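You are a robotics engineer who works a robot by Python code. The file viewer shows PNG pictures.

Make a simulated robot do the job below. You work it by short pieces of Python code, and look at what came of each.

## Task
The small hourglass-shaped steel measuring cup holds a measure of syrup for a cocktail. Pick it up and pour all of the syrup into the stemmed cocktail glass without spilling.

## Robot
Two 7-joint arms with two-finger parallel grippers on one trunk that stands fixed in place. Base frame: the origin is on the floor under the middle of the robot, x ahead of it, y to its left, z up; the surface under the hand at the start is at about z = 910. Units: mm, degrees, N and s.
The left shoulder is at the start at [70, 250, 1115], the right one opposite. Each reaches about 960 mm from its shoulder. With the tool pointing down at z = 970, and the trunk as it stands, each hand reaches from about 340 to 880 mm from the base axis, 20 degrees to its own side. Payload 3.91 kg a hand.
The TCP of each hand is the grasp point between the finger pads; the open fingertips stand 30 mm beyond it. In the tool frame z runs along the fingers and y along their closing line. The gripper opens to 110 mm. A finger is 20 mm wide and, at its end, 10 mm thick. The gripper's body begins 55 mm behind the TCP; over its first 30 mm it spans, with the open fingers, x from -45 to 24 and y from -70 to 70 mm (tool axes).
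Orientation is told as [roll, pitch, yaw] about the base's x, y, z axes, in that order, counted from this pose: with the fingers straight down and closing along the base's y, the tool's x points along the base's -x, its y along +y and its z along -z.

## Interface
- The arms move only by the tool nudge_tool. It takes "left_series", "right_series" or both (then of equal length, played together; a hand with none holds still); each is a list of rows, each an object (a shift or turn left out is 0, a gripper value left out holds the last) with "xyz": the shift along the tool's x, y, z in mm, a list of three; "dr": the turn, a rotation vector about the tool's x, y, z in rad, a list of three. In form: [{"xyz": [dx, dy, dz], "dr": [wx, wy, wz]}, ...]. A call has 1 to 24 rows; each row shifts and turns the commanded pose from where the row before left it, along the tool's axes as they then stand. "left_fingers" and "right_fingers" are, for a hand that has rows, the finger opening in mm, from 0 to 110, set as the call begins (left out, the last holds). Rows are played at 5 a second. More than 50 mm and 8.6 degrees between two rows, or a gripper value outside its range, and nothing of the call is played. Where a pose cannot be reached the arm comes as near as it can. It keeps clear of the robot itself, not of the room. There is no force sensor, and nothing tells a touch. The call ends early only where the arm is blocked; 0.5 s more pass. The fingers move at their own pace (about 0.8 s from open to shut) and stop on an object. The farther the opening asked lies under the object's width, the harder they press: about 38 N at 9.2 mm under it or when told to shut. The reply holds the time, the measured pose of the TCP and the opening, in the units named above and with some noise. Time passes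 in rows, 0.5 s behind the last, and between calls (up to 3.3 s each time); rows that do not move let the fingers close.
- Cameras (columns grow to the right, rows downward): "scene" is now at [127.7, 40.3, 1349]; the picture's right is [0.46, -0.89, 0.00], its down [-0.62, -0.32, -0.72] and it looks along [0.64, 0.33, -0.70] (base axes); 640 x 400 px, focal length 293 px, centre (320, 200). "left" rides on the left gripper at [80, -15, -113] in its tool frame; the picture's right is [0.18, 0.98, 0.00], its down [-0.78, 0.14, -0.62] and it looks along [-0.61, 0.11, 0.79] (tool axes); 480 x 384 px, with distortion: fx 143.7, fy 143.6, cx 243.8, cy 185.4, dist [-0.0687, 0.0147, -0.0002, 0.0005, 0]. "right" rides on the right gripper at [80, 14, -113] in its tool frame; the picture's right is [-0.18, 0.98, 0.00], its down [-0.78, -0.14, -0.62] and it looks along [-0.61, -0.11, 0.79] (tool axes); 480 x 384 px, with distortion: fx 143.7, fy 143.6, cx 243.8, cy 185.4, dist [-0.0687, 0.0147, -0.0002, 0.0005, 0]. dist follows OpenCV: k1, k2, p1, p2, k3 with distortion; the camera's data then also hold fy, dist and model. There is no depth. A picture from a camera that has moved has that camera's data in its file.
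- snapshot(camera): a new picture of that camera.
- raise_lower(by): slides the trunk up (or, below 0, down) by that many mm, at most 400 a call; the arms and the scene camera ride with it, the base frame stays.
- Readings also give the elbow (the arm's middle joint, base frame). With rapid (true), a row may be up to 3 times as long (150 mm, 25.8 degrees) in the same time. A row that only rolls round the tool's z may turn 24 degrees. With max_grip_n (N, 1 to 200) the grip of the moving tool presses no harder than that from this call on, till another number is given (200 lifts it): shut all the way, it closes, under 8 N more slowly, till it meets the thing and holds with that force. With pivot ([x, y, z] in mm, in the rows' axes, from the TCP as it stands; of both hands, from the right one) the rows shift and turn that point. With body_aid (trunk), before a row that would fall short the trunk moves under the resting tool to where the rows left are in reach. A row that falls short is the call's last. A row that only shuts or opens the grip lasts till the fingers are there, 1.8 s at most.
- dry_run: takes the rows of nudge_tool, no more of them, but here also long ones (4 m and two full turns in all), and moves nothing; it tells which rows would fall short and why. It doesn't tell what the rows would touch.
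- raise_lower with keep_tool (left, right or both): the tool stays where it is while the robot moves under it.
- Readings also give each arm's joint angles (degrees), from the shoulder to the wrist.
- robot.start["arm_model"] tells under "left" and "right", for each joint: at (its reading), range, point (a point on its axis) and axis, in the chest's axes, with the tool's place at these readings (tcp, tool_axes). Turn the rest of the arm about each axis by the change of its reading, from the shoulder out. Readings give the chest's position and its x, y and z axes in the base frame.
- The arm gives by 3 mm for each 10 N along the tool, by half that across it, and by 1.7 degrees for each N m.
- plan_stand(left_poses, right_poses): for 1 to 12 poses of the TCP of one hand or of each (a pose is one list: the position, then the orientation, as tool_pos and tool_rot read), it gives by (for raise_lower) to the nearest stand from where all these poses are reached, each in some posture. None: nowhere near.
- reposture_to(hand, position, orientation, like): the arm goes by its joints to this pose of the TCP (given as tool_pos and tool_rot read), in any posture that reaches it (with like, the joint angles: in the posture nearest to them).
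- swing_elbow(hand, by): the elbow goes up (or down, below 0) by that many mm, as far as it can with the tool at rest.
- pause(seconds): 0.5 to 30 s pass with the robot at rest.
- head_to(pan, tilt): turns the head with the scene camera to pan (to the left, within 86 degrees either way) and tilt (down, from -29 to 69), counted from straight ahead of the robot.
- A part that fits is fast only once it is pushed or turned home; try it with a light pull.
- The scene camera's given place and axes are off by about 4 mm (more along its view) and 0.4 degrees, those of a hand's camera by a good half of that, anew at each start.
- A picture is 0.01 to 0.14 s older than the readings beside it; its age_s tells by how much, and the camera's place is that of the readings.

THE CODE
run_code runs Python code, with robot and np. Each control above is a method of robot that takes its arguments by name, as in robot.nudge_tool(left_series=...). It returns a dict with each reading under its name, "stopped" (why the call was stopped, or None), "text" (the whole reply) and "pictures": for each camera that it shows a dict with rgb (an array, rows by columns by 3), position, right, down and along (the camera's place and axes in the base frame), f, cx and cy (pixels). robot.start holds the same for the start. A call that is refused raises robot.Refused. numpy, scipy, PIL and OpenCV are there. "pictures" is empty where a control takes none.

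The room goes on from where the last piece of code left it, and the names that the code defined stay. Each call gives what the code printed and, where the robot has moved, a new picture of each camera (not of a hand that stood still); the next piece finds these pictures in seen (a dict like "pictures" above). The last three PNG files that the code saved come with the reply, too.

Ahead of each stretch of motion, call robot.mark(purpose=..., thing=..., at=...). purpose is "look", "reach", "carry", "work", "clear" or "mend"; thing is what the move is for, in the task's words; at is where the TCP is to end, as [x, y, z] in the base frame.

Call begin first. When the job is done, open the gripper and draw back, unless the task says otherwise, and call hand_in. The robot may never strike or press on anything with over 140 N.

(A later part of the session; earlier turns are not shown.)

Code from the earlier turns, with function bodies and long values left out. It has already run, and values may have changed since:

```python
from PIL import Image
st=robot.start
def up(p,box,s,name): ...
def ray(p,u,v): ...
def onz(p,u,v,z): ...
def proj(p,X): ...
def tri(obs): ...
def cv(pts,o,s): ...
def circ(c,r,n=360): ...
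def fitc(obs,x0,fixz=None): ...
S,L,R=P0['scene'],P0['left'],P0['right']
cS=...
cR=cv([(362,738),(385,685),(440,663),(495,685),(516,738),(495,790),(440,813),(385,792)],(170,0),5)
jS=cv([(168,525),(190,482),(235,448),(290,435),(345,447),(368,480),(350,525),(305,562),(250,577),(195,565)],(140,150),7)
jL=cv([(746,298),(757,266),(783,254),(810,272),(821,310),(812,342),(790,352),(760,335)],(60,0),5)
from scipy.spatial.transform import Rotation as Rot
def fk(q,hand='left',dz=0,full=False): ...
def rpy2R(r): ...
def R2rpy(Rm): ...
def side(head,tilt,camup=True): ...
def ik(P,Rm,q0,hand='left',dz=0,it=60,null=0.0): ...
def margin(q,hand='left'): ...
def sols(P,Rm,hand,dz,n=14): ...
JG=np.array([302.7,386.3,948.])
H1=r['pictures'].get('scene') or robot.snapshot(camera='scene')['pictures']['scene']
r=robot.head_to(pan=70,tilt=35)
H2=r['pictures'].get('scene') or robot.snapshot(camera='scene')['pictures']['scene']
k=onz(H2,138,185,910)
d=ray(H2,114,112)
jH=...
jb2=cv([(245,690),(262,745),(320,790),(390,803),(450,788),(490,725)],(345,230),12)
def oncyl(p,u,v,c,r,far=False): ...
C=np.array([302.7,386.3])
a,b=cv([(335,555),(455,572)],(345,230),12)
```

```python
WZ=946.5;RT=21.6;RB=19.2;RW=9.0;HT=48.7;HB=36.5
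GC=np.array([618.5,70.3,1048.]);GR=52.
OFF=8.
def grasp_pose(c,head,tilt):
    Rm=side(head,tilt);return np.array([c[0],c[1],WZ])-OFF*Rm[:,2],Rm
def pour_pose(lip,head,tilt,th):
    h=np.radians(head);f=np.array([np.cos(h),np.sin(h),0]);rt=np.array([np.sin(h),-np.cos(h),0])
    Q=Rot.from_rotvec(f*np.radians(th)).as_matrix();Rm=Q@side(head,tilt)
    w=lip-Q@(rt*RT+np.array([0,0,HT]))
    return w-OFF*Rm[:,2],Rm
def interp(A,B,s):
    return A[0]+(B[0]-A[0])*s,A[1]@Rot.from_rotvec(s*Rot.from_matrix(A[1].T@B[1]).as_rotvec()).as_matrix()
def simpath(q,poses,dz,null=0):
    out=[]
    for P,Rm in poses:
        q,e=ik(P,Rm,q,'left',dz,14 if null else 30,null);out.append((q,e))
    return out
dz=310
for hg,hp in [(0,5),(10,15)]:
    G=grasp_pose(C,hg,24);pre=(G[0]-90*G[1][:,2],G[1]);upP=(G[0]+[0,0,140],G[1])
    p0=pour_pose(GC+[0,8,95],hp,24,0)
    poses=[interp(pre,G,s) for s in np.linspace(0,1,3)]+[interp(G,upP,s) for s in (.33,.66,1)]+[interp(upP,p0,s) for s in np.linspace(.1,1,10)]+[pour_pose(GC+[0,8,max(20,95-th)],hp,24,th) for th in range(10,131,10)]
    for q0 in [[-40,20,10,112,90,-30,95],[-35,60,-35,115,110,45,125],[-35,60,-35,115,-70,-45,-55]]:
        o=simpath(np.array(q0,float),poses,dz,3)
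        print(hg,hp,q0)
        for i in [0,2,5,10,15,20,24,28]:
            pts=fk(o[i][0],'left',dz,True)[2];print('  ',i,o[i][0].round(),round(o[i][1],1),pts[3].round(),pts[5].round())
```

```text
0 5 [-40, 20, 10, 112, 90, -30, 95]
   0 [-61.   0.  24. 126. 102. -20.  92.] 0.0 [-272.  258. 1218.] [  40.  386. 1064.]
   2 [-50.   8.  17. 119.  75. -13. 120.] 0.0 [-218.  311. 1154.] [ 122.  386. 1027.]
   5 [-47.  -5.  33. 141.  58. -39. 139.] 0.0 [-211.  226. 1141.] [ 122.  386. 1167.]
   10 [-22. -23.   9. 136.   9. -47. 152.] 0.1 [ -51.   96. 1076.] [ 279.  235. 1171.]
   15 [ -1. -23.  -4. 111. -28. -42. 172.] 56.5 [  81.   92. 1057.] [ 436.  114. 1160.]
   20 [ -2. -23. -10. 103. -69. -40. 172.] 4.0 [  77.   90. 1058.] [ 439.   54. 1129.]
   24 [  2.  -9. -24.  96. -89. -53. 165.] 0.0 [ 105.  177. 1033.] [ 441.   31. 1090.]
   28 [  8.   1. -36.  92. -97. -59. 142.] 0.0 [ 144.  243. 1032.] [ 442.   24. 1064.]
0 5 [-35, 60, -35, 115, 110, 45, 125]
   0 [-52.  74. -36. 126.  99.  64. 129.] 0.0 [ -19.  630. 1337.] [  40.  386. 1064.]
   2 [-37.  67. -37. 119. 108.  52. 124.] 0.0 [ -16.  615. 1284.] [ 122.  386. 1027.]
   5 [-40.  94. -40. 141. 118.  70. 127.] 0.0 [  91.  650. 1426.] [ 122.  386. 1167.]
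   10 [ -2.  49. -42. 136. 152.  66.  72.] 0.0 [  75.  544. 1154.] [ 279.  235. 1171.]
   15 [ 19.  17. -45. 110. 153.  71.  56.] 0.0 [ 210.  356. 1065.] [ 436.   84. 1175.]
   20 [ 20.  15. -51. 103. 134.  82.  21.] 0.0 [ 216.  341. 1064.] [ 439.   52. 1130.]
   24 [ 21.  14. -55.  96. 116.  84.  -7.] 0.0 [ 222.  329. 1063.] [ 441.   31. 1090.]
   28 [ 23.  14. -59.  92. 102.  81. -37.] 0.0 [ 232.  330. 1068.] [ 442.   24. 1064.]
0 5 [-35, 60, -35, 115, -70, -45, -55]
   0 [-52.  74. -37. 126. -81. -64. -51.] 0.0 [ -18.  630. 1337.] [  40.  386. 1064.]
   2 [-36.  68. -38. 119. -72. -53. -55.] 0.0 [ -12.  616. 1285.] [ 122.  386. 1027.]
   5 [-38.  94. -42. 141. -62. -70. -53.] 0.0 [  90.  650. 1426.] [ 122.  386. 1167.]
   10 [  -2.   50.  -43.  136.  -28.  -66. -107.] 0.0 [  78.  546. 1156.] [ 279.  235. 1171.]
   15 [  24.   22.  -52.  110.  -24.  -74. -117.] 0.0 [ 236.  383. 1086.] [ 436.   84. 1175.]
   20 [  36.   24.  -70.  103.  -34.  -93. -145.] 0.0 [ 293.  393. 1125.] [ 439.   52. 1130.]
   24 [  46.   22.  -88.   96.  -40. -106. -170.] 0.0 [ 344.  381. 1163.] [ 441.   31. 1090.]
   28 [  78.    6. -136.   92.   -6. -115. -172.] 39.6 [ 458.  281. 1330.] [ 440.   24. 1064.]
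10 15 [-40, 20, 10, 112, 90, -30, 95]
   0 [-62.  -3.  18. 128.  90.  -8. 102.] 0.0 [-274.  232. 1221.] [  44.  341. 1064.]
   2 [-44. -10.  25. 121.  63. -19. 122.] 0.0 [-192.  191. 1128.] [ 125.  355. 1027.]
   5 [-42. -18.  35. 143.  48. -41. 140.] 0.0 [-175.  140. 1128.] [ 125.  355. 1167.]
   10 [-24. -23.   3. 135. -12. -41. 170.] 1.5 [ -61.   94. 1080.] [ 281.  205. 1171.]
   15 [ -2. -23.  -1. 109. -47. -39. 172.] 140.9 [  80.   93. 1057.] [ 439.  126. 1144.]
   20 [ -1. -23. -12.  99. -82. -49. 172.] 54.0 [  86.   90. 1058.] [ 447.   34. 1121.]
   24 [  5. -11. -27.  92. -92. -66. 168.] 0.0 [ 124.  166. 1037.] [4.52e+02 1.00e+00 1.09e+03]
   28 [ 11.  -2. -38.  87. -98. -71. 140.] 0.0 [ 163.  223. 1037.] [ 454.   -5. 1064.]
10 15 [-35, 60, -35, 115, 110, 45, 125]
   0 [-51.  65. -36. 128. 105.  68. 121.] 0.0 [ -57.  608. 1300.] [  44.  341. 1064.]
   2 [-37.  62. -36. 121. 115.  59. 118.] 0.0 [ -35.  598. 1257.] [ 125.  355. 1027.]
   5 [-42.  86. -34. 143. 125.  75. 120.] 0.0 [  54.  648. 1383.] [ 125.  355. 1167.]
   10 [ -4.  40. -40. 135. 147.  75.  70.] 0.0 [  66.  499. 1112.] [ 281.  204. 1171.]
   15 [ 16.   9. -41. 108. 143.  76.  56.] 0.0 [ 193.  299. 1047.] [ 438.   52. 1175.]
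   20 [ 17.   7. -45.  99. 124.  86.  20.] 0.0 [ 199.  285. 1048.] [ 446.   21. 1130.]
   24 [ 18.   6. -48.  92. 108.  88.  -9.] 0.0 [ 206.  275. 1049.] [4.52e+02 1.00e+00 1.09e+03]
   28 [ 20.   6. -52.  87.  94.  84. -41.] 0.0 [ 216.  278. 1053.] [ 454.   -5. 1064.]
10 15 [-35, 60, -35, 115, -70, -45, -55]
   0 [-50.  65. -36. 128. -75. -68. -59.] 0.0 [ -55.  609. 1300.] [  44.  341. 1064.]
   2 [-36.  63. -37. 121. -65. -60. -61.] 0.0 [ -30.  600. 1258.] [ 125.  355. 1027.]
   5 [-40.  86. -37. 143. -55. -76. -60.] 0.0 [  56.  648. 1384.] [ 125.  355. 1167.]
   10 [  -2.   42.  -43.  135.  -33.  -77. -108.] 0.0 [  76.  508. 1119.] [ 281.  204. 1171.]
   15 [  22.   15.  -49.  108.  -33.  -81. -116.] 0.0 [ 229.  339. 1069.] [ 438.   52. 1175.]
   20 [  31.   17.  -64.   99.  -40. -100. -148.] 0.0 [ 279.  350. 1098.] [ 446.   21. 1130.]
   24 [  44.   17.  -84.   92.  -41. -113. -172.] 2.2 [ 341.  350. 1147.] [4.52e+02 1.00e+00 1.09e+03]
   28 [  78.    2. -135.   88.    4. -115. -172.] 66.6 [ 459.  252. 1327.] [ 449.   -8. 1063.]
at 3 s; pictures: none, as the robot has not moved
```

```python
robot.mark(purpose='reach',thing='steel measuring cup',at=[408,483,1374])
r=robot.raise_lower(by=370,keep_tool='left')
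print(r['text'])
r=robot.head_to(pan=25,tilt=55)
print(r['text'])
```

```text
t: 9.0
left_tool_pos: [408.4, 482.8, 1373.8]
left_tool_rot: [-0.2, 0.2, -0.1]
left_finger_gap: 109.9
left_joint angles: [10.8, 106.4, -7.6, 121.2, 105.8, -84.6, 27.9]
left_elbow: [71.6, 632.1, 1597.1]
right_tool_pos: [499.3, 49.2, 1755.8]
right_tool_rot: [-0.1, 0.1, -0.1]
right_finger_gap: 110.1
right_joint angles: [137.1, 2.4, -88.9, 57.5, -49.0, 115.4, -114.8]
right_elbow: [341.7, -247.7, 1775.4]
trunk travel left (down, up): [-920.0, 20.0]
chest position: [5.0, 2.9, 1483.5]
chest axes: [[1.0, 0.0, -0.0029], [0.0, 1.0, -0.0022], [0.0029, 0.0022, 1.0]]
head pan, tilt: [69.9, 34.9]
t: 10.5
left_tool_pos: [408.4, 482.8, 1373.8]
left_tool_rot: [-0.2, 0.2, -0.1]
left_finger_gap: 109.9
left_joint angles: [10.8, 106.4, -7.6, 121.2, 105.7, -84.6, 27.8]
left_elbow: [71.6, 632.1, 1597.1]
right_tool_pos: [499.2, 49.0, 1756.0]
right_tool_rot: [-0.1, 0.1, -0.1]
right_finger_gap: 110.1
right_joint angles: [137.1, 2.4, -88.9, 57.5, -49.0, 115.5, -114.8]
right_elbow: [342.6, -249.4, 1774.7]
trunk travel left (down, up): [-920.0, 20.0]
chest position: [4.9, 2.8, 1483.5]
chest axes: [[1.0, 0.0, -0.0029], [0.0, 1.0, -0.0021], [0.0029, 0.0021, 1.0]]
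head pan, tilt: [25.0, 54.9]
at 11 s; pictures: scene, right
```

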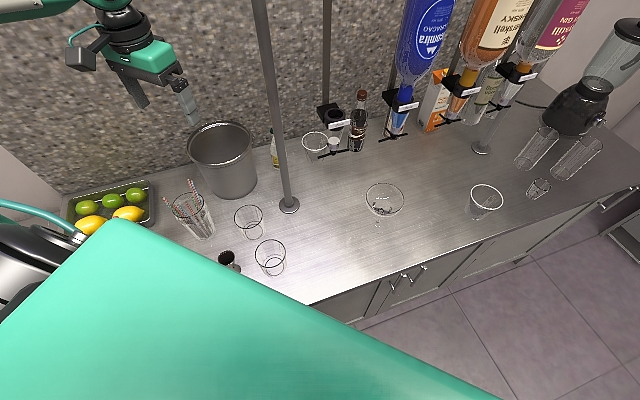

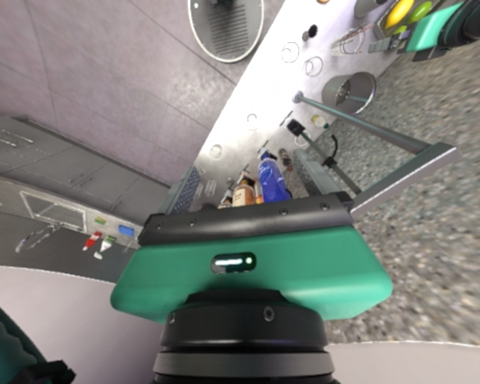

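```python
H3=r['pictures'].get('scene') or seen['scene']
CH=np.array(r['chest position']);CA=np.array(r['chest axes']).T
qn=np.array(r['left_joint angles']);print(fk(qn)[0])
TILT=24;HG=0;HP=8
G=grasp_pose(C,HG,TILT);pre=(G[0]-80*G[1][:,2]+[0,0,12],G[1])
print(G[0],pre[0],R2rpy(G[1]))
for q0 in [[-35,70,-35,115,100,50,130],[-15,75,-65,115,100,55,135]]:
    qp,e=ik(*pre,np.array(q0,float));print(qp.round(),e)
    for s_ in np.linspace(0,1,9):
        p,Rm,pts,ax=fk(qn+(qp-qn)*s_,full=True);print('  ',p.round(),Rm[:,2].round(2),'cam',(p+Rm@[80,-15,-113]).round(),'elb',pts[3].round(),'wr',pts[5].round())
print(robot.plan_stand(left_poses=[list(pre[0])+list(R2rpy(pre[1])),list(G[0])+list(R2rpy(G[1]))]+[list(a)+list(R2rpy(b)) for a,b in [pour_pose(GC+[0,8,max(20,95-th)],HP,TILT,th) for th in (0,60,130)]]))
up(H3,(340,160,430,250),10,'a.png')
```

```text
[ 406.09691884  479.67678302 1377.387196  ]
[295.39163634 386.3        949.75389314] [222.30799973 386.3        994.29282459] [  0.  66. 180.]
[-45.  67. -40. 117.  97.  59. 131.] 3.3898055218176195e-05
   [ 406.  480. 1377.] [ 0. -0. -1.] cam [ 326.  465. 1490.] elb [  71.  635. 1596.] wr [ 406.  480. 1567.]
   [ 433.  448. 1298.] [ 0.1  -0.21 -0.97] cam [ 348.  437. 1408.] elb [  86.  644. 1560.] wr [ 414.  488. 1483.]
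   [ 445.  417. 1227.] [ 0.22 -0.39 -0.9 ] cam [ 360.  407. 1337.] elb [  93.  649. 1522.] wr [ 404.  491. 1398.]
   [ 444.  391. 1165.] [ 0.35 -0.51 -0.79] cam [ 363.  382. 1279.] elb [  91.  651. 1484.] wr [ 377.  487. 1315.]
   [ 428.  374. 1112.] [ 0.49 -0.55 -0.67] cam [ 355.  368. 1230.] elb [  80.  650. 1447.] wr [ 334.  478. 1240.]
   [ 399.  365. 1067.] [ 0.64 -0.51 -0.57] cam [ 332.  366. 1189.] elb [  60.  645. 1414.] wr [ 277.  463. 1175.]
   [ 355.  366. 1031.] [ 0.78 -0.4  -0.49] cam [ 292.  374. 1155.] elb [  33.  637. 1386.] wr [ 208.  442. 1124.]
   [ 296.  374. 1006.] [ 0.87 -0.22 -0.44] cam [ 232.  388. 1129.] elb [  -0.  627. 1365.] wr [ 131.  417. 1089.]
   [222. 386. 994.] [ 0.91  0.   -0.41] cam [ 152.  401. 1113.] elb [ -38.  613. 1352.] wr [  49.  386. 1071.]
[-22.  72. -68. 117. 102.  69. 133.] 7.832509425555024e-06
   [ 406.  480. 1377.] [ 0. -0. -1.] cam [ 326.  465. 1490.] elb [  71.  635. 1596.] wr [ 406.  480. 1567.]
   [ 432.  451. 1298.] [ 0.11 -0.22 -0.97] cam [ 346.  440. 1407.] elb [  82.  643. 1564.] wr [ 410.  493. 1482.]
   [ 444.  424. 1227.] [ 0.24 -0.39 -0.89] cam [ 359.  412. 1337.] elb [  88.  648. 1532.] wr [ 399.  498. 1396.]
   [ 442.  401. 1165.] [ 0.38 -0.49 -0.78] cam [ 362.  389. 1278.] elb [  89.  651. 1499.] wr [ 371.  495. 1314.]
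   [ 427.  386. 1111.] [ 0.53 -0.52 -0.67] cam [ 354.  376. 1229.] elb [  86.  651. 1466.] wr [ 327.  485. 1239.]
   [ 398.  378. 1066.] [ 0.67 -0.47 -0.57] cam [ 332.  374. 1188.] elb [  77.  648. 1434.] wr [ 271.  468. 1175.]
   [ 354.  377. 1030.] [ 0.79 -0.36 -0.5 ] cam [ 291.  381. 1154.] elb [  64.  643. 1404.] wr [ 203.  445. 1124.]
   [ 295.  380. 1005.] [ 0.88 -0.19 -0.44] cam [ 230.  392. 1128.] elb [  47.  636. 1377.] wr [ 128.  417. 1089.]
   [222. 386. 994.] [ 0.91  0.   -0.41] cam [ 152.  401. 1113.] elb [  26.  627. 1353.] wr [  49.  386. 1071.]
{'stopped': None, 'text': 'by: 0.0', 'by': 0.0, 'pictures': {}}
at 11 s; pictures: scene, a.png
```

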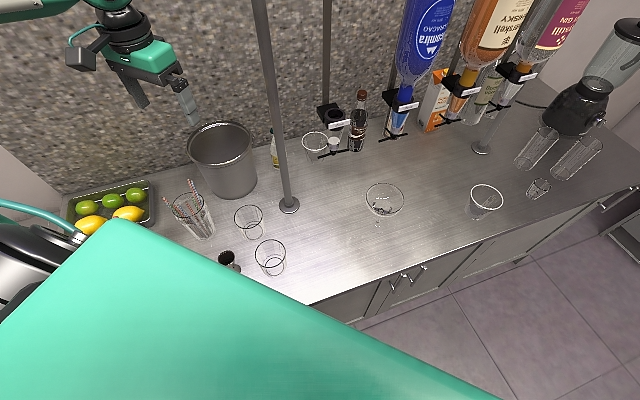

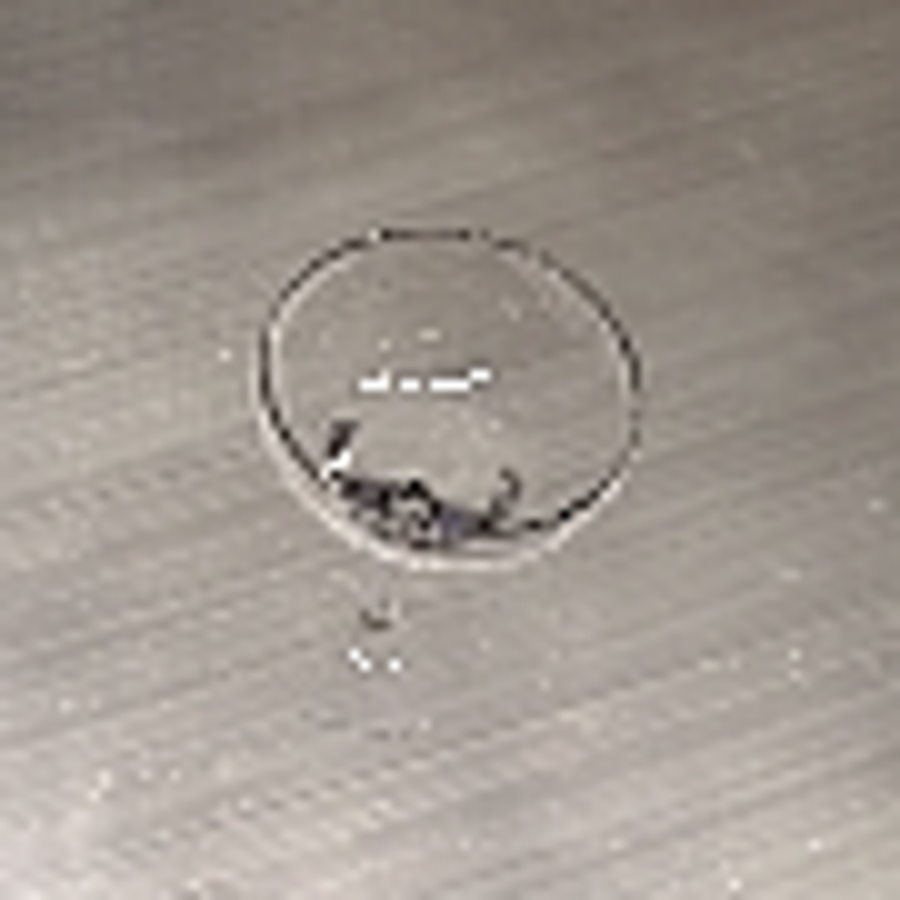

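```python
cH3=cv([(263,360),(285,298),(340,250),(420,234),(500,244),(580,290),(630,360),(637,420),(610,485),(540,528),(280,425)],(340,160),10)
print(fitc([(S,cS),(R,cR),(H3,cH3)],[619,69,1030,50]),fitc([(S,cS),(H3,cH3)],[619,69,1030,50]))
OBS=dict(jig=(302.7,386.3,22,996),g1=(361,289,40,1000),g2=(431,403,40,1000),post=(562,352,14,1600),straw=(375,549,70,1120),shaker=(247,630,50,1110),coast=(177,465,55,930),bucket=(571,577,115,1120),coupe=(618.5,70.3,53,1049),mug=(-163,742,70,1010),kettle=(-160,946,110,1125))
def box(x,y,z,n=5): return np.array([[a,b,c] for a in np.linspace(*x,n) for b in np.linspace(*y,n) for c in np.linspace(*z,n)])
def handpts(gap):
    g=gap/2
    return np.vstack([box((-10,10),(g,g+12),(-55,30)),box((-10,10),(-g-12,-g),(-55,30)),box((-45,24),(-70,70),(-100,-55)),box((-45,45),(-45,45),(-230,-100)),box((62,105),(-35,5),(-140,-100),3)])
def clear(X,rad=0):
    out={}
    for k,(x,y,r_,zt) in OBS.items():
        d=np.hypot(X[:,0]-x,X[:,1]-y)-r_;h=X[:,2]-zt
        out[k]=(np.where((d<0)&(h<0),np.maximum(d,h),np.hypot(np.maximum(d,0),np.maximum(h,0)))).min()-rad
    out['top']=X[:,2].min()-910-rad
    return out
def mins(lst): return {k:int(min(d[k] for d in lst)) for k in lst[0]}
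hi=(np.array([218,390,1080.]),G[1])
qp,e=ik(*hi,np.array([-25,80,-55,125,105,65,130.]));print(qp.round(),e)
cl=[];ca=[]
for s_ in np.linspace(0,1,41):
    p,Rm,pts,ax=fk(qn+(qp-qn)*s_,full=True);cl.append(clear(p+handpts(110)@Rm.T));ca.append(clear(np.linspace(pts[3],pts[5],10),65))
print(mins(cl));print(mins(ca))
```

```text
(array([ 615.2,   70. , 1050.4,   50.8]), np.float64(0.48)) (array([ 614. ,   69.6, 1051.2,   50.5]), np.float64(0.33))
[-33.  83. -60. 131. 103.  74. 131.] 4.3195811015903575e-06
{'jig': 69, 'g1': 42, 'g2': 83, 'post': 67, 'straw': 33, 'shaker': 109, 'coast': 129, 'bucket': 104, 'coupe': 272, 'mug': 299, 'kettle': 415, 'top': 130}
{'jig': 146, 'g1': 193, 'g2': 195, 'post': 122, 'straw': 66, 'shaker': 100, 'coast': 167, 'bucket': 160, 'coupe': 432, 'mug': 291, 'kettle': 320, 'top': 181}
at 11 s; pictures: none, as the robot has not moved
```

```python
hi=(np.array([205,385,1100.]),G[1])
qp,e=ik(*hi,np.array([-25,85,-60,130,105,70,130.]));print(qp.round(),e)
cl=[];ca=[]
for s_ in np.linspace(0,1,41):
    p,Rm,pts,ax=fk(qn+(qp-qn)*s_,full=True);cl.append(clear(p+handpts(110)@Rm.T));ca.append(clear(np.linspace(pts[3],pts[5],10),65))
print(mins(cl));print(mins(ca))
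if min(mins(cl).values())>40 and e<1:
    robot.mark(purpose='reach',thing='steel measuring cup',at=[float(v) for v in hi[0]])
    r=robot.reposture_to(hand='left',position=[float(v) for v in hi[0]],orientation=[float(v) for v in R2rpy(hi[1])],like=[float(v) for v in qp])
    print(r['text'])
```

```text
[-31.  86. -65. 134. 102.  77. 130.] 2.524585964476076e-06
{'jig': 79, 'g1': 51, 'g2': 91, 'post': 75, 'straw': 40, 'shaker': 117, 'coast': 148, 'bucket': 107, 'coupe': 273, 'mug': 306, 'kettle': 416, 'top': 140}
{'jig': 158, 'g1': 202, 'g2': 205, 'post': 122, 'straw': 76, 'shaker': 109, 'coast': 183, 'bucket': 168, 'coupe': 436, 'mug': 301, 'kettle': 330, 'top': 198}
at 11 s; pictures: none, as the robot has not moved
```

```python
robot.mark(purpose='reach',thing='steel measuring cup',at=[float(v) for v in hi[0]])
r=robot.reposture_to(hand='left',position=[float(v) for v in hi[0]],orientation=[float(v) for v in R2rpy(hi[1])],like=[float(v) for v in qp])
print(r['text'])
L1=robot.snapshot(camera='left')['pictures']['left']
up(L1,(0,0,480,384),3,'a.png')
```

```text
t: 15.3
left_tool_pos: [204.1, 385.1, 1099.9]
left_tool_rot: [0.3, 65.9, -179.7]
left_finger_gap: 109.9
left_joint angles: [-32.4, 85.2, -64.1, 134.1, 101.7, 76.9, 129.9]
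left_elbow: [48.7, 648.6, 1437.5]
right_tool_pos: [499.5, 49.0, 1755.9]
right_tool_rot: [-0.1, 0.1, -0.1]
right_finger_gap: 110.1
right_joint angles: [136.8, 2.6, -89.0, 58.0, -49.1, 115.0, -114.7]
right_elbow: [344.6, -249.1, 1779.4]
trunk travel left (down, up): [-920.0, 20.0]
chest position: [2.1, 2.3, 1486.2]
chest axes: [[1.0, 0.0, -0.0022], [0.0, 1.0, -0.0018], [0.0022, 0.0018, 1.0]]
head pan, tilt: [25.0, 54.9]
at 15 s; pictures: scene, left, a.png
```

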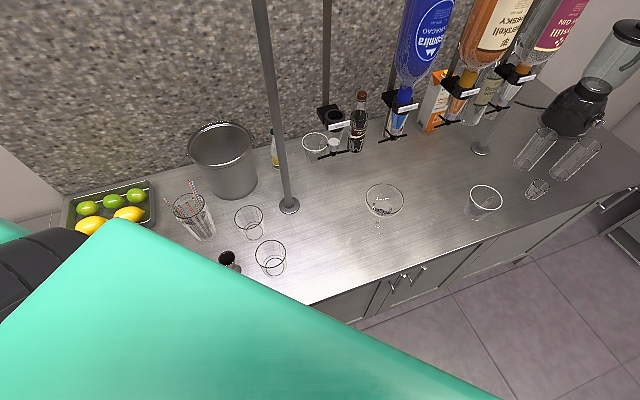

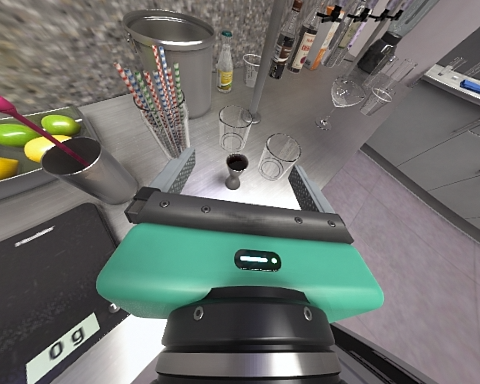

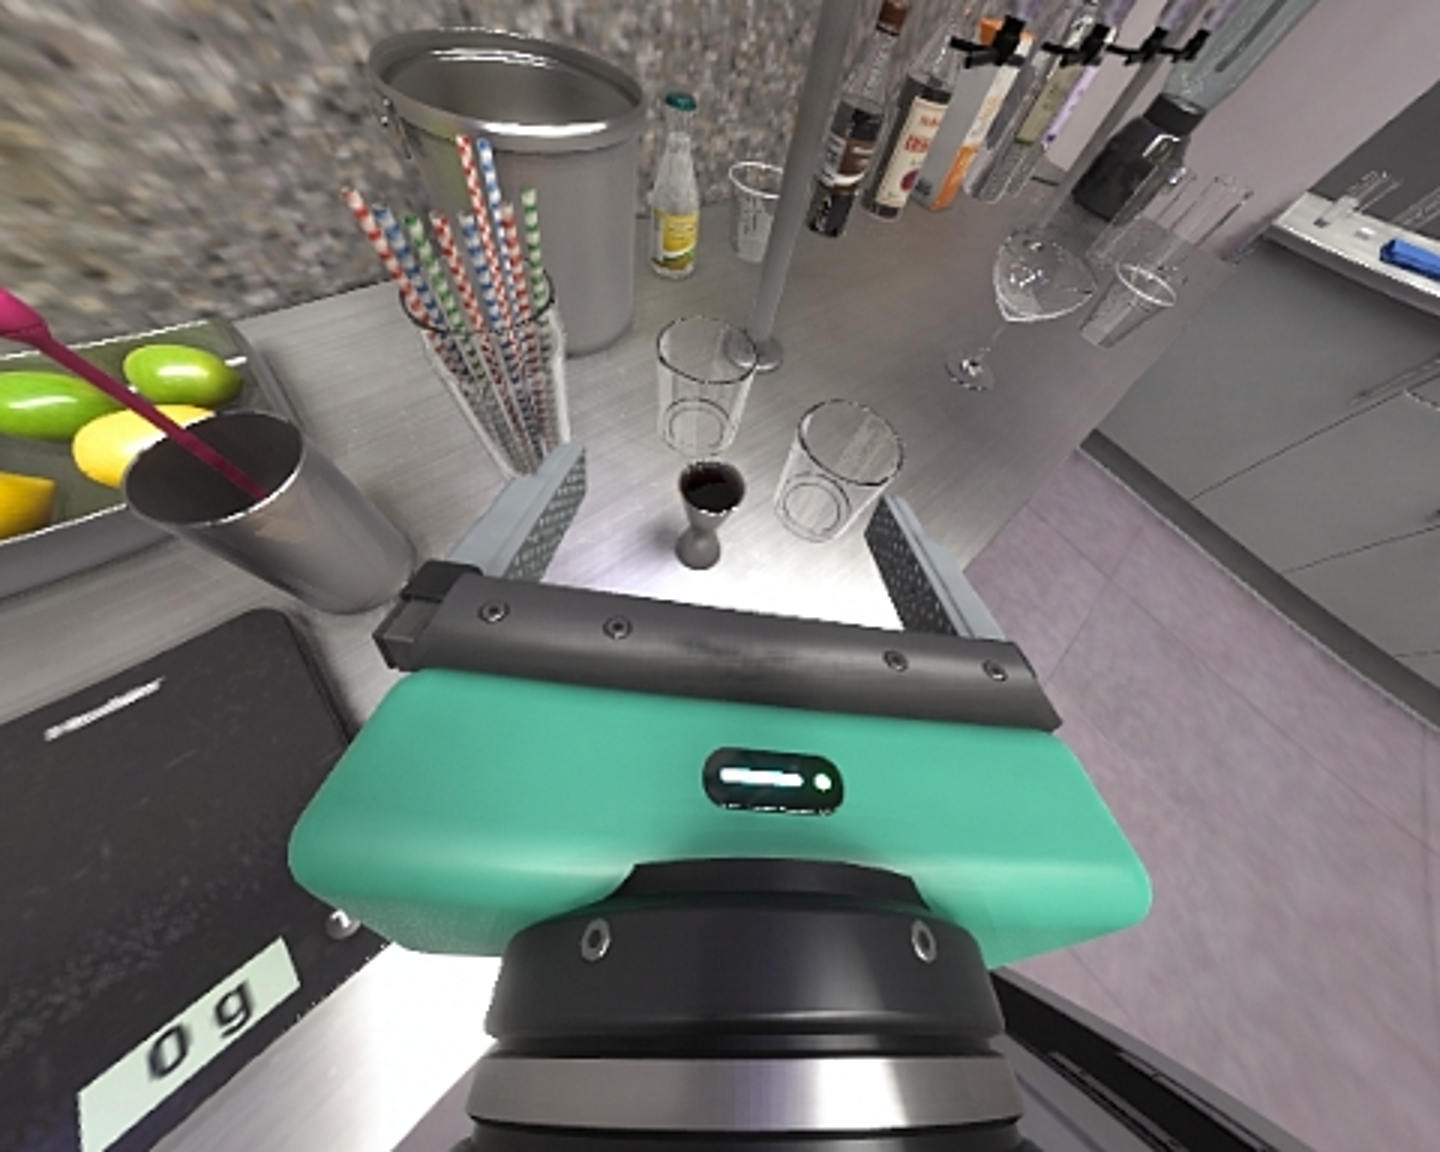

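```python
from PIL import ImageDraw
def overlay(p,box_,s,name,curves):
    im=Image.fromarray(p['rgb']).crop(box_);im=im.resize((im.width*s,im.height*s),Image.BICUBIC);d=ImageDraw.Draw(im)
    for X,col in curves:
        for u,v in proj(p,X):
            x=(u+0.25-box_[0])*s;y=(v+0.25-box_[1])*s;d.ellipse([x-1.5,y-1.5,x+1.5,y+1.5],fill=col)
    im.save(name)
def jigc(c): return [(circ([c[0],c[1],WZ+HT],RT,40),'red'),(circ([c[0],c[1],WZ],RW,20),'lime'),(circ([c[0],c[1],910],RB,40),'cyan')]
overlay(L1,(205,140,275,200),14,'a.png',jigc(C))
up(S,(45,260,145,330),10,'b.png')
up(L,(220,0,290,40),12,'c.png')
```

```text
at 15 s; pictures: a.png, b.png, c.png
```

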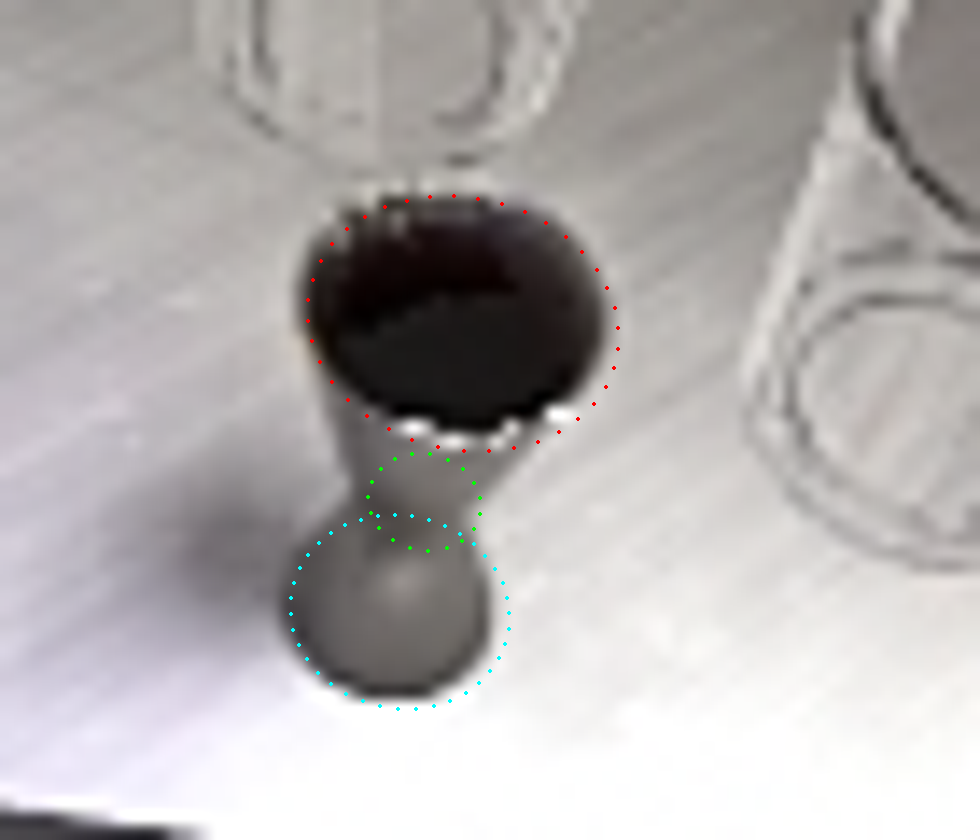

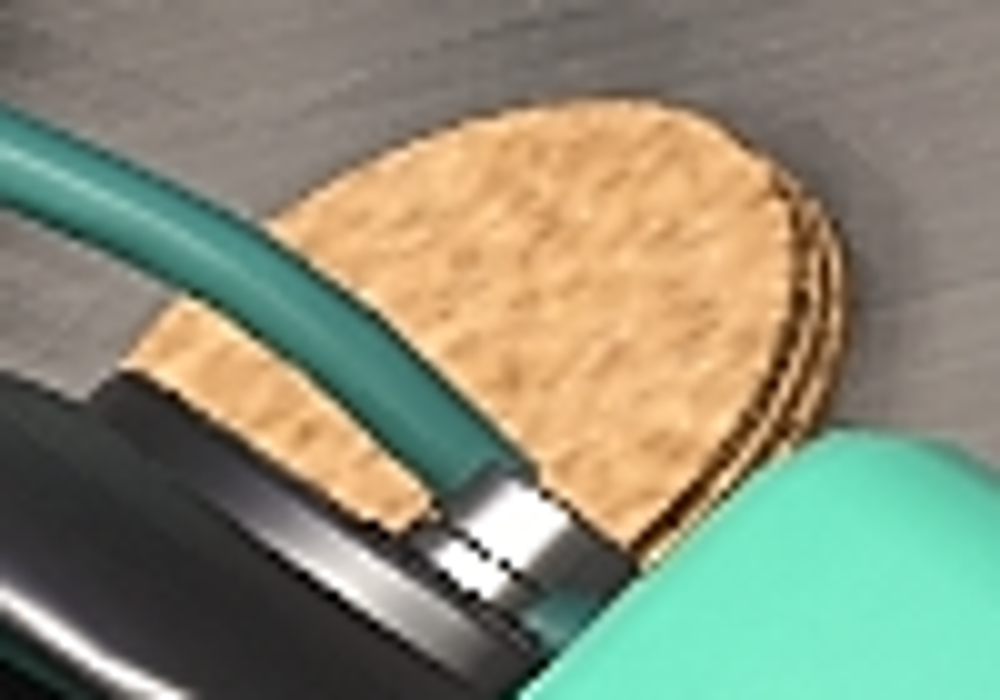

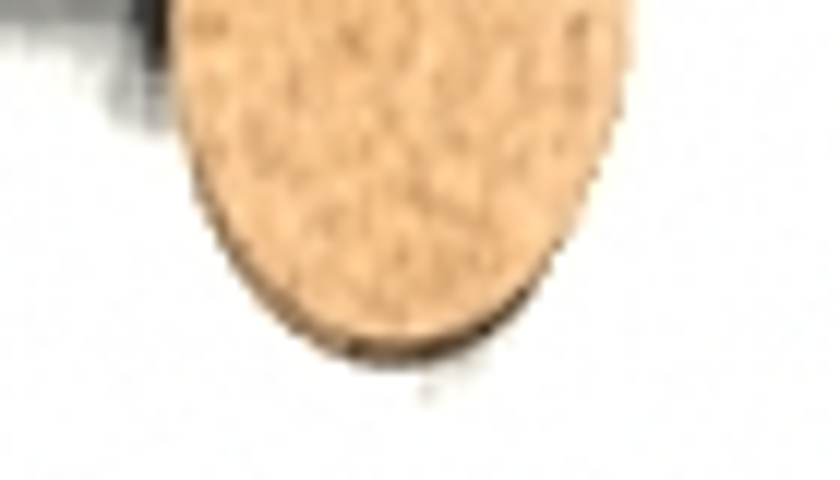

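```python
cmd=(hi[0].copy(),hi[1].copy())
def rows_for(poses,start):
    P,Rm=start;out=[]
    for p,r_ in poses:
        out.append({'xyz':[float(v) for v in Rm.T@(p-P)],'dr':[float(v) for v in Rot.from_matrix(Rm.T@r_).as_rotvec()]});P,Rm=p,r_
    return out
def go(poses,**kw):
    global cmd,last
    rows=rows_for(poses,cmd);last=robot.nudge_tool(left_series=rows,**kw);cmd=poses[-1]
    m=(np.array(last['left_tool_pos']),rpy2R(last['left_tool_rot']))
    print('t',last['t'],'stopped',last['stopped'],'pos',m[0],'err',(m[0]-cmd[0]).round(1),np.degrees(Rot.from_matrix(m[1]@cmd[1].T).as_rotvec()).round(2),'gap',last['left_finger_gap'],'q',last['left_joint angles'],'elbow',last['left_elbow'],'chest',last['chest position'])
    return last
def dry(poses,start=None): return robot.dry_run(left_series=rows_for(poses,start or cmd))['text']
def mj(s): return s**3*(10-15*s+6*s*s)
def ss(s): return s*s*(3-2*s)
def bez(pts,s):
    pts=[np.array(p,float) for p in pts]
    while len(pts)>1: pts=[a+(b-a)*s for a,b in zip(pts,pts[1:])]
    return pts[0]
TILT=27;HG=8;HP=8
C=np.array([303.3,387.5])
G=grasp_pose(C,HG,TILT);pre=(G[0]-50*G[1][:,2],G[1])
path=[(bez([cmd[0],cmd[0]+[0,-4,-50],pre[0]-50*G[1][:,2],pre[0]],ss(s_)),interp(cmd,pre,ss(s_))[1]) for s_ in np.linspace(0,1,9)[1:]]
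print(mins([clear(p+handpts(60)@Rm.T) for p,Rm in path]))
p0=pour_pose(GC+[0,8,95],HP,TILT,0)
full=path[1::2]+[G,(G[0]+[15,0,110],G[1]),p0]+[pour_pose(GC+[0,8,max(20,95-th)],HP,TILT,th) for th in range(15,136,15)]
print(dry(full))
```

```text
{'jig': 12, 'g1': 50, 'g2': 111, 'post': 259, 'straw': 86, 'shaker': 140, 'coast': 27, 'bucket': 215, 'coupe': 374, 'mug': 301, 'kettle': 426, 'top': 40}
every row is in reach
at 15 s; pictures: scene
```

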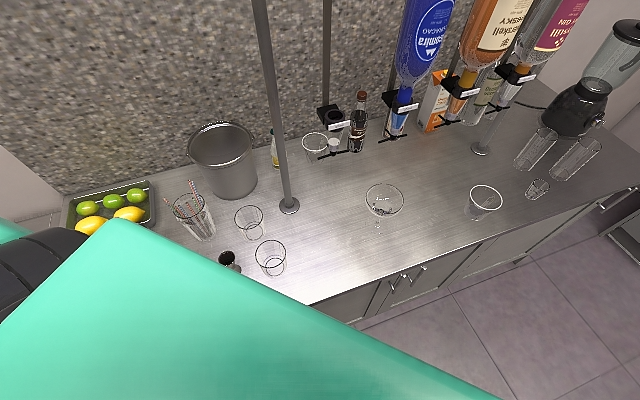

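```python
robot.mark(purpose='reach',thing='steel measuring cup',at=[float(v) for v in G[0]])
r=go(path,left_fingers=60)
L2=robot.snapshot(camera='left')['pictures']['left']
overlay(L2,(180,90,310,220),8,'a.png',jigc(C))
```

```text
t 17.5 stopped None pos [252.3 380.9 973.6] err [0.2 0.6 0.8] [-0.31 -0.05 -0.02] gap 59.4 q [-23.1, 66.7, -60.3, 117.0, 112.5, 67.3, 126.5] elbow [12.8, 609.6, 1322.4] chest [3.7, 3.3, 1483.7]
at 18 s; pictures: scene, left, a.png
```

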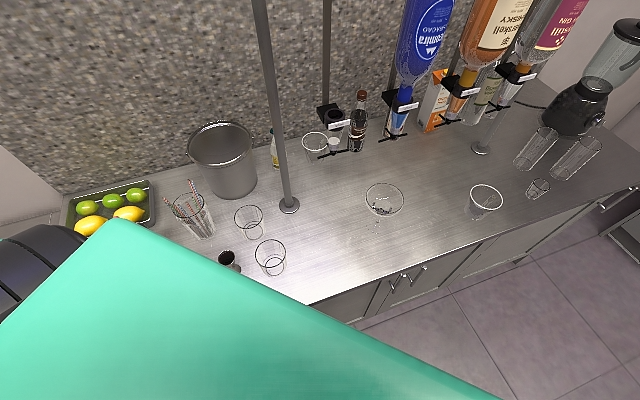

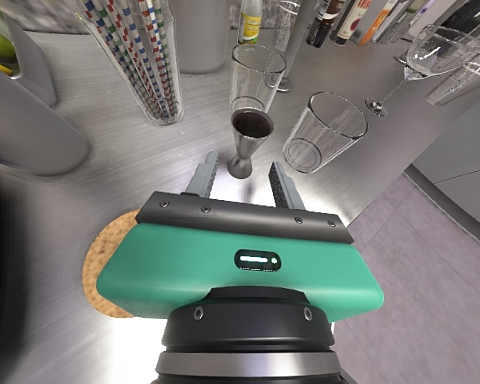

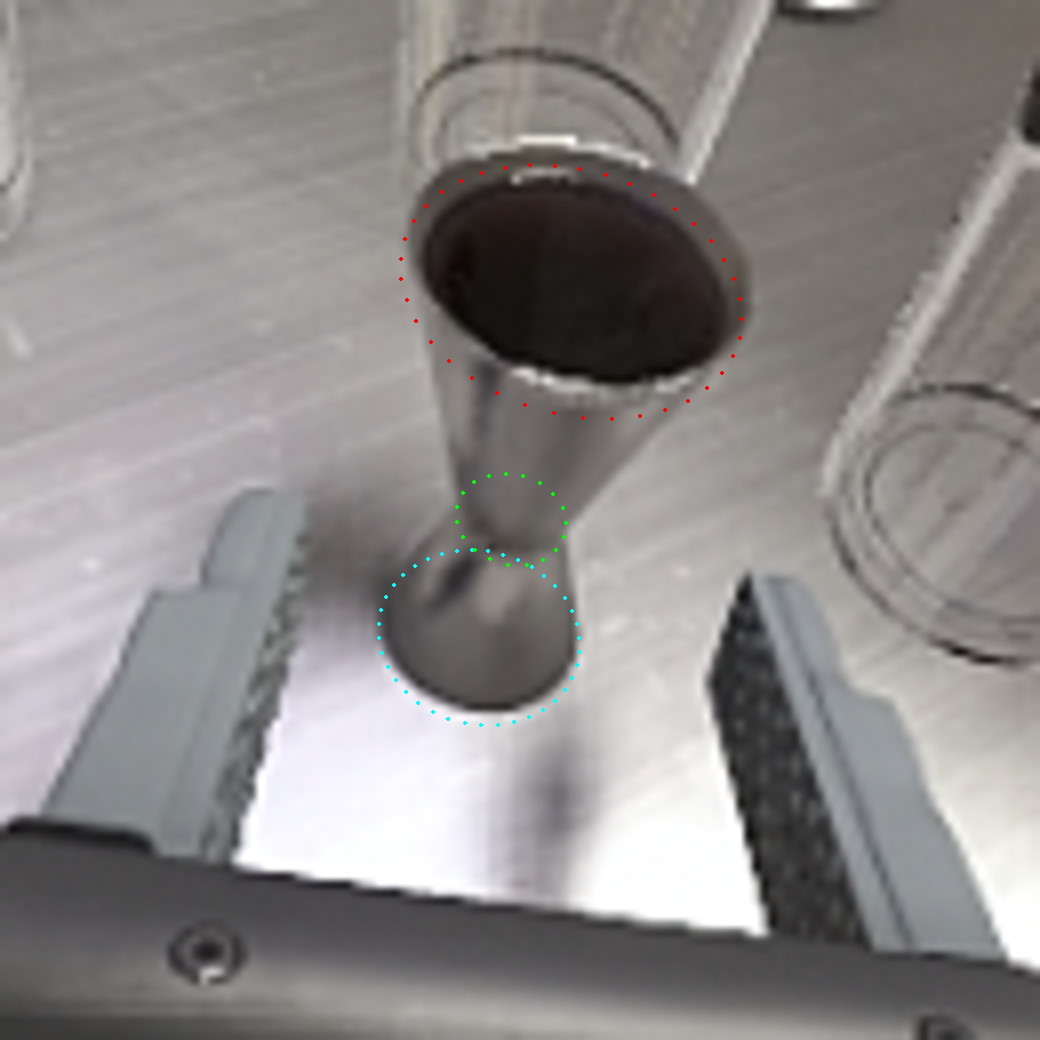

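```python
Pm=np.array(r['left_tool_pos']);Rmm=rpy2R(r['left_tool_rot'])
def pads(P,Rm,g):
    out=[]
    for sy in (-1,1):
        X=np.vstack([np.linspace([10,sy*g/2,-40],[10,sy*g/2,30],15),np.linspace([10,sy*g/2,30],[-10,sy*g/2,30],6),np.linspace([-10,sy*g/2,30],[-10,sy*g/2,-20],11)])
        out.append((P+X@Rm.T,'yellow'))
    return out
overlay(L2,(180,90,310,220),8,'a.png',pads(Pm,Rmm,59.7))
j2=cv([(408,235),(430,182),(480,154),(550,143),(640,158),(710,205),(748,265),(742,325),(700,372),(620,390),(530,378),(450,325)],(180,90),8)
j1=cv([(298,300),(315,240),(370,200),(440,194),(520,205),(580,255),(603,320),(585,390),(510,435),(450,441),(380,415),(325,370)],(205,140),14)
print(fitc([(L2,j2)],[303,387,995,21.6],995),fitc([(L2,j2),(L1,j1)],[303,387,995,21.6]),fitc([(L2,j2),(L1,j1),(L,jL)],[303,387,995,21.6]))
b2=cv([(380,625),(395,670),(435,700),(485,711),(540,697),(570,665),(578,630)],(180,90),8)
print(fitc([(L2,b2)],[303,387,910,19],910))
```

```text
(array([308.5, 387.3, 995. ,  22.1]), np.float64(0.25)) (array([ 297.7,  387.5, 1003.9,   20.2]), np.float64(0.4)) (array([ 301.2,  387.6, 1000.8,   20.8]), np.float64(0.54))
(array([305.9, 388.4, 910. ,  19.1]), np.float64(0.11))
at 18 s; pictures: a.png
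```

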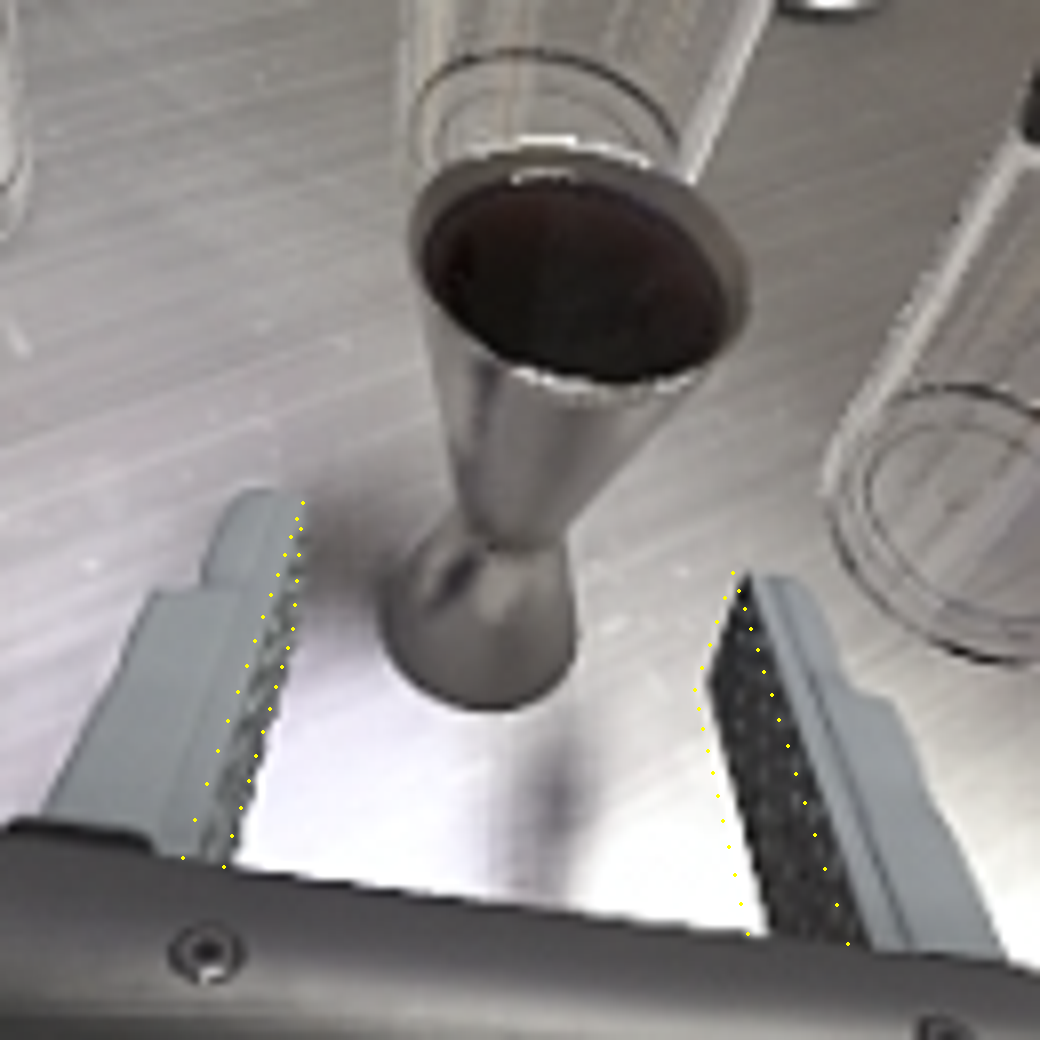

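```python
C=np.array([304.8,388.3])
G=grasp_pose(C,HG,TILT)
robot.mark(purpose='reach',thing='steel measuring cup',at=[float(v) for v in G[0]])
r=go([interp(cmd,G,ss(s_)) for s_ in np.linspace(0,1,5)[1:]],left_fingers=42)
L3=robot.snapshot(camera='left')['pictures']['left']
Pm=np.array(r['left_tool_pos']);Rmm=rpy2R(r['left_tool_rot'])
overlay(L3,(180,100,310,230),8,'a.png',jigc(C)+pads(Pm,Rmm,r['left_finger_gap']))
```

```text
t 18.6 stopped None pos [297.6 387.9 950.5] err [-0.1  0.6  0.4] [ 0.05  0.31 -0.12] gap 41.4 q [-18.4, 63.7, -58.0, 112.0, 116.2, 61.5, 124.8] elbow [20.2, 599.6, 1297.7] chest [4.1, 3.4, 1483.7]
at 19 s; pictures: scene, left, a.png
```

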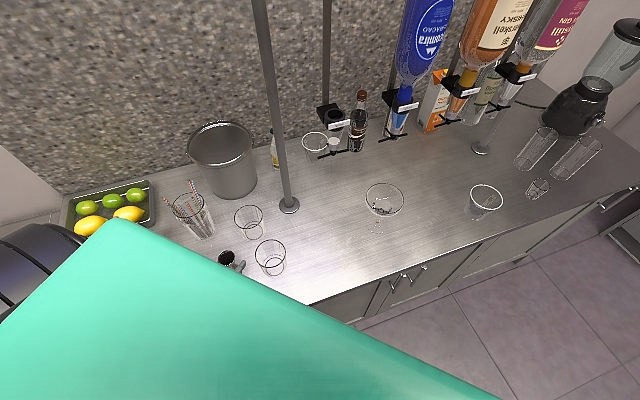

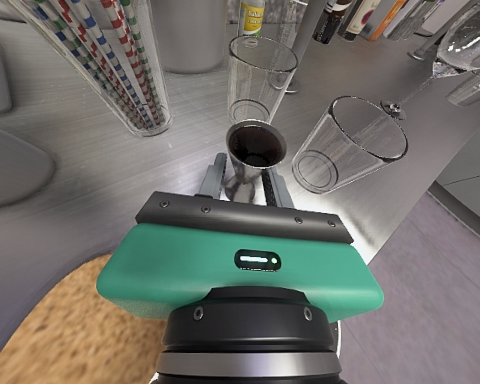

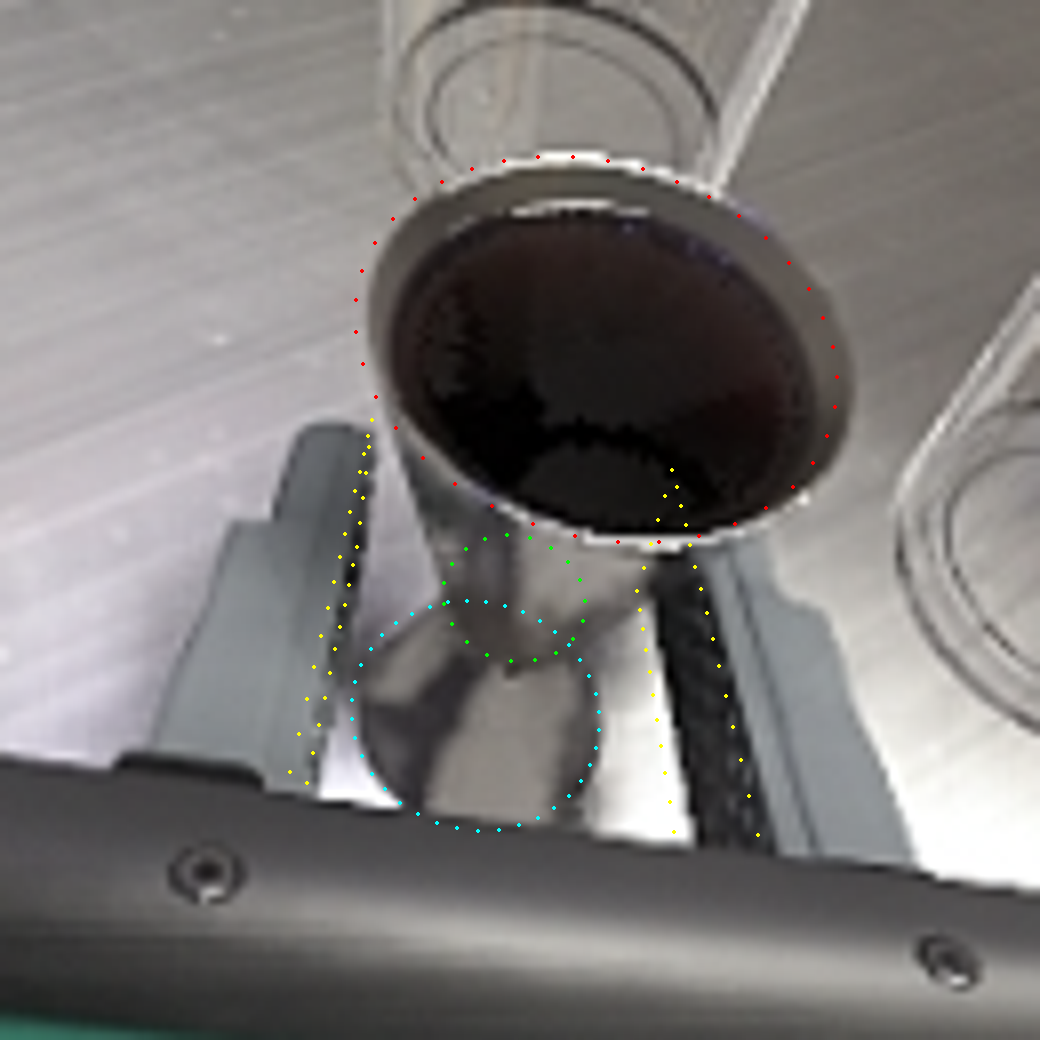

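```python
robot.mark(purpose='reach',thing='steel measuring cup',at=[float(v) for v in G[0]])
r=go([cmd],left_fingers=0,max_grip_n=6)
L4=robot.snapshot(camera='left')['pictures']['left']
Pm=np.array(r['left_tool_pos']);Rmm=rpy2R(r['left_tool_rot'])
overlay(L4,(180,100,310,230),8,'a.png',jigc(C))
```

```text
t 20.7 stopped None pos [297.3 387.4 950.4] err [-0.4  0.1  0.3] [-0.1   0.09  0.02] gap 23.8 q [-18.4, 63.7, -58.0, 112.1, 116.2, 61.4, 125.0] elbow [20.2, 599.6, 1297.7] chest [3.9, 3.4, 1483.7]
at 21 s; pictures: scene, left, a.png
```

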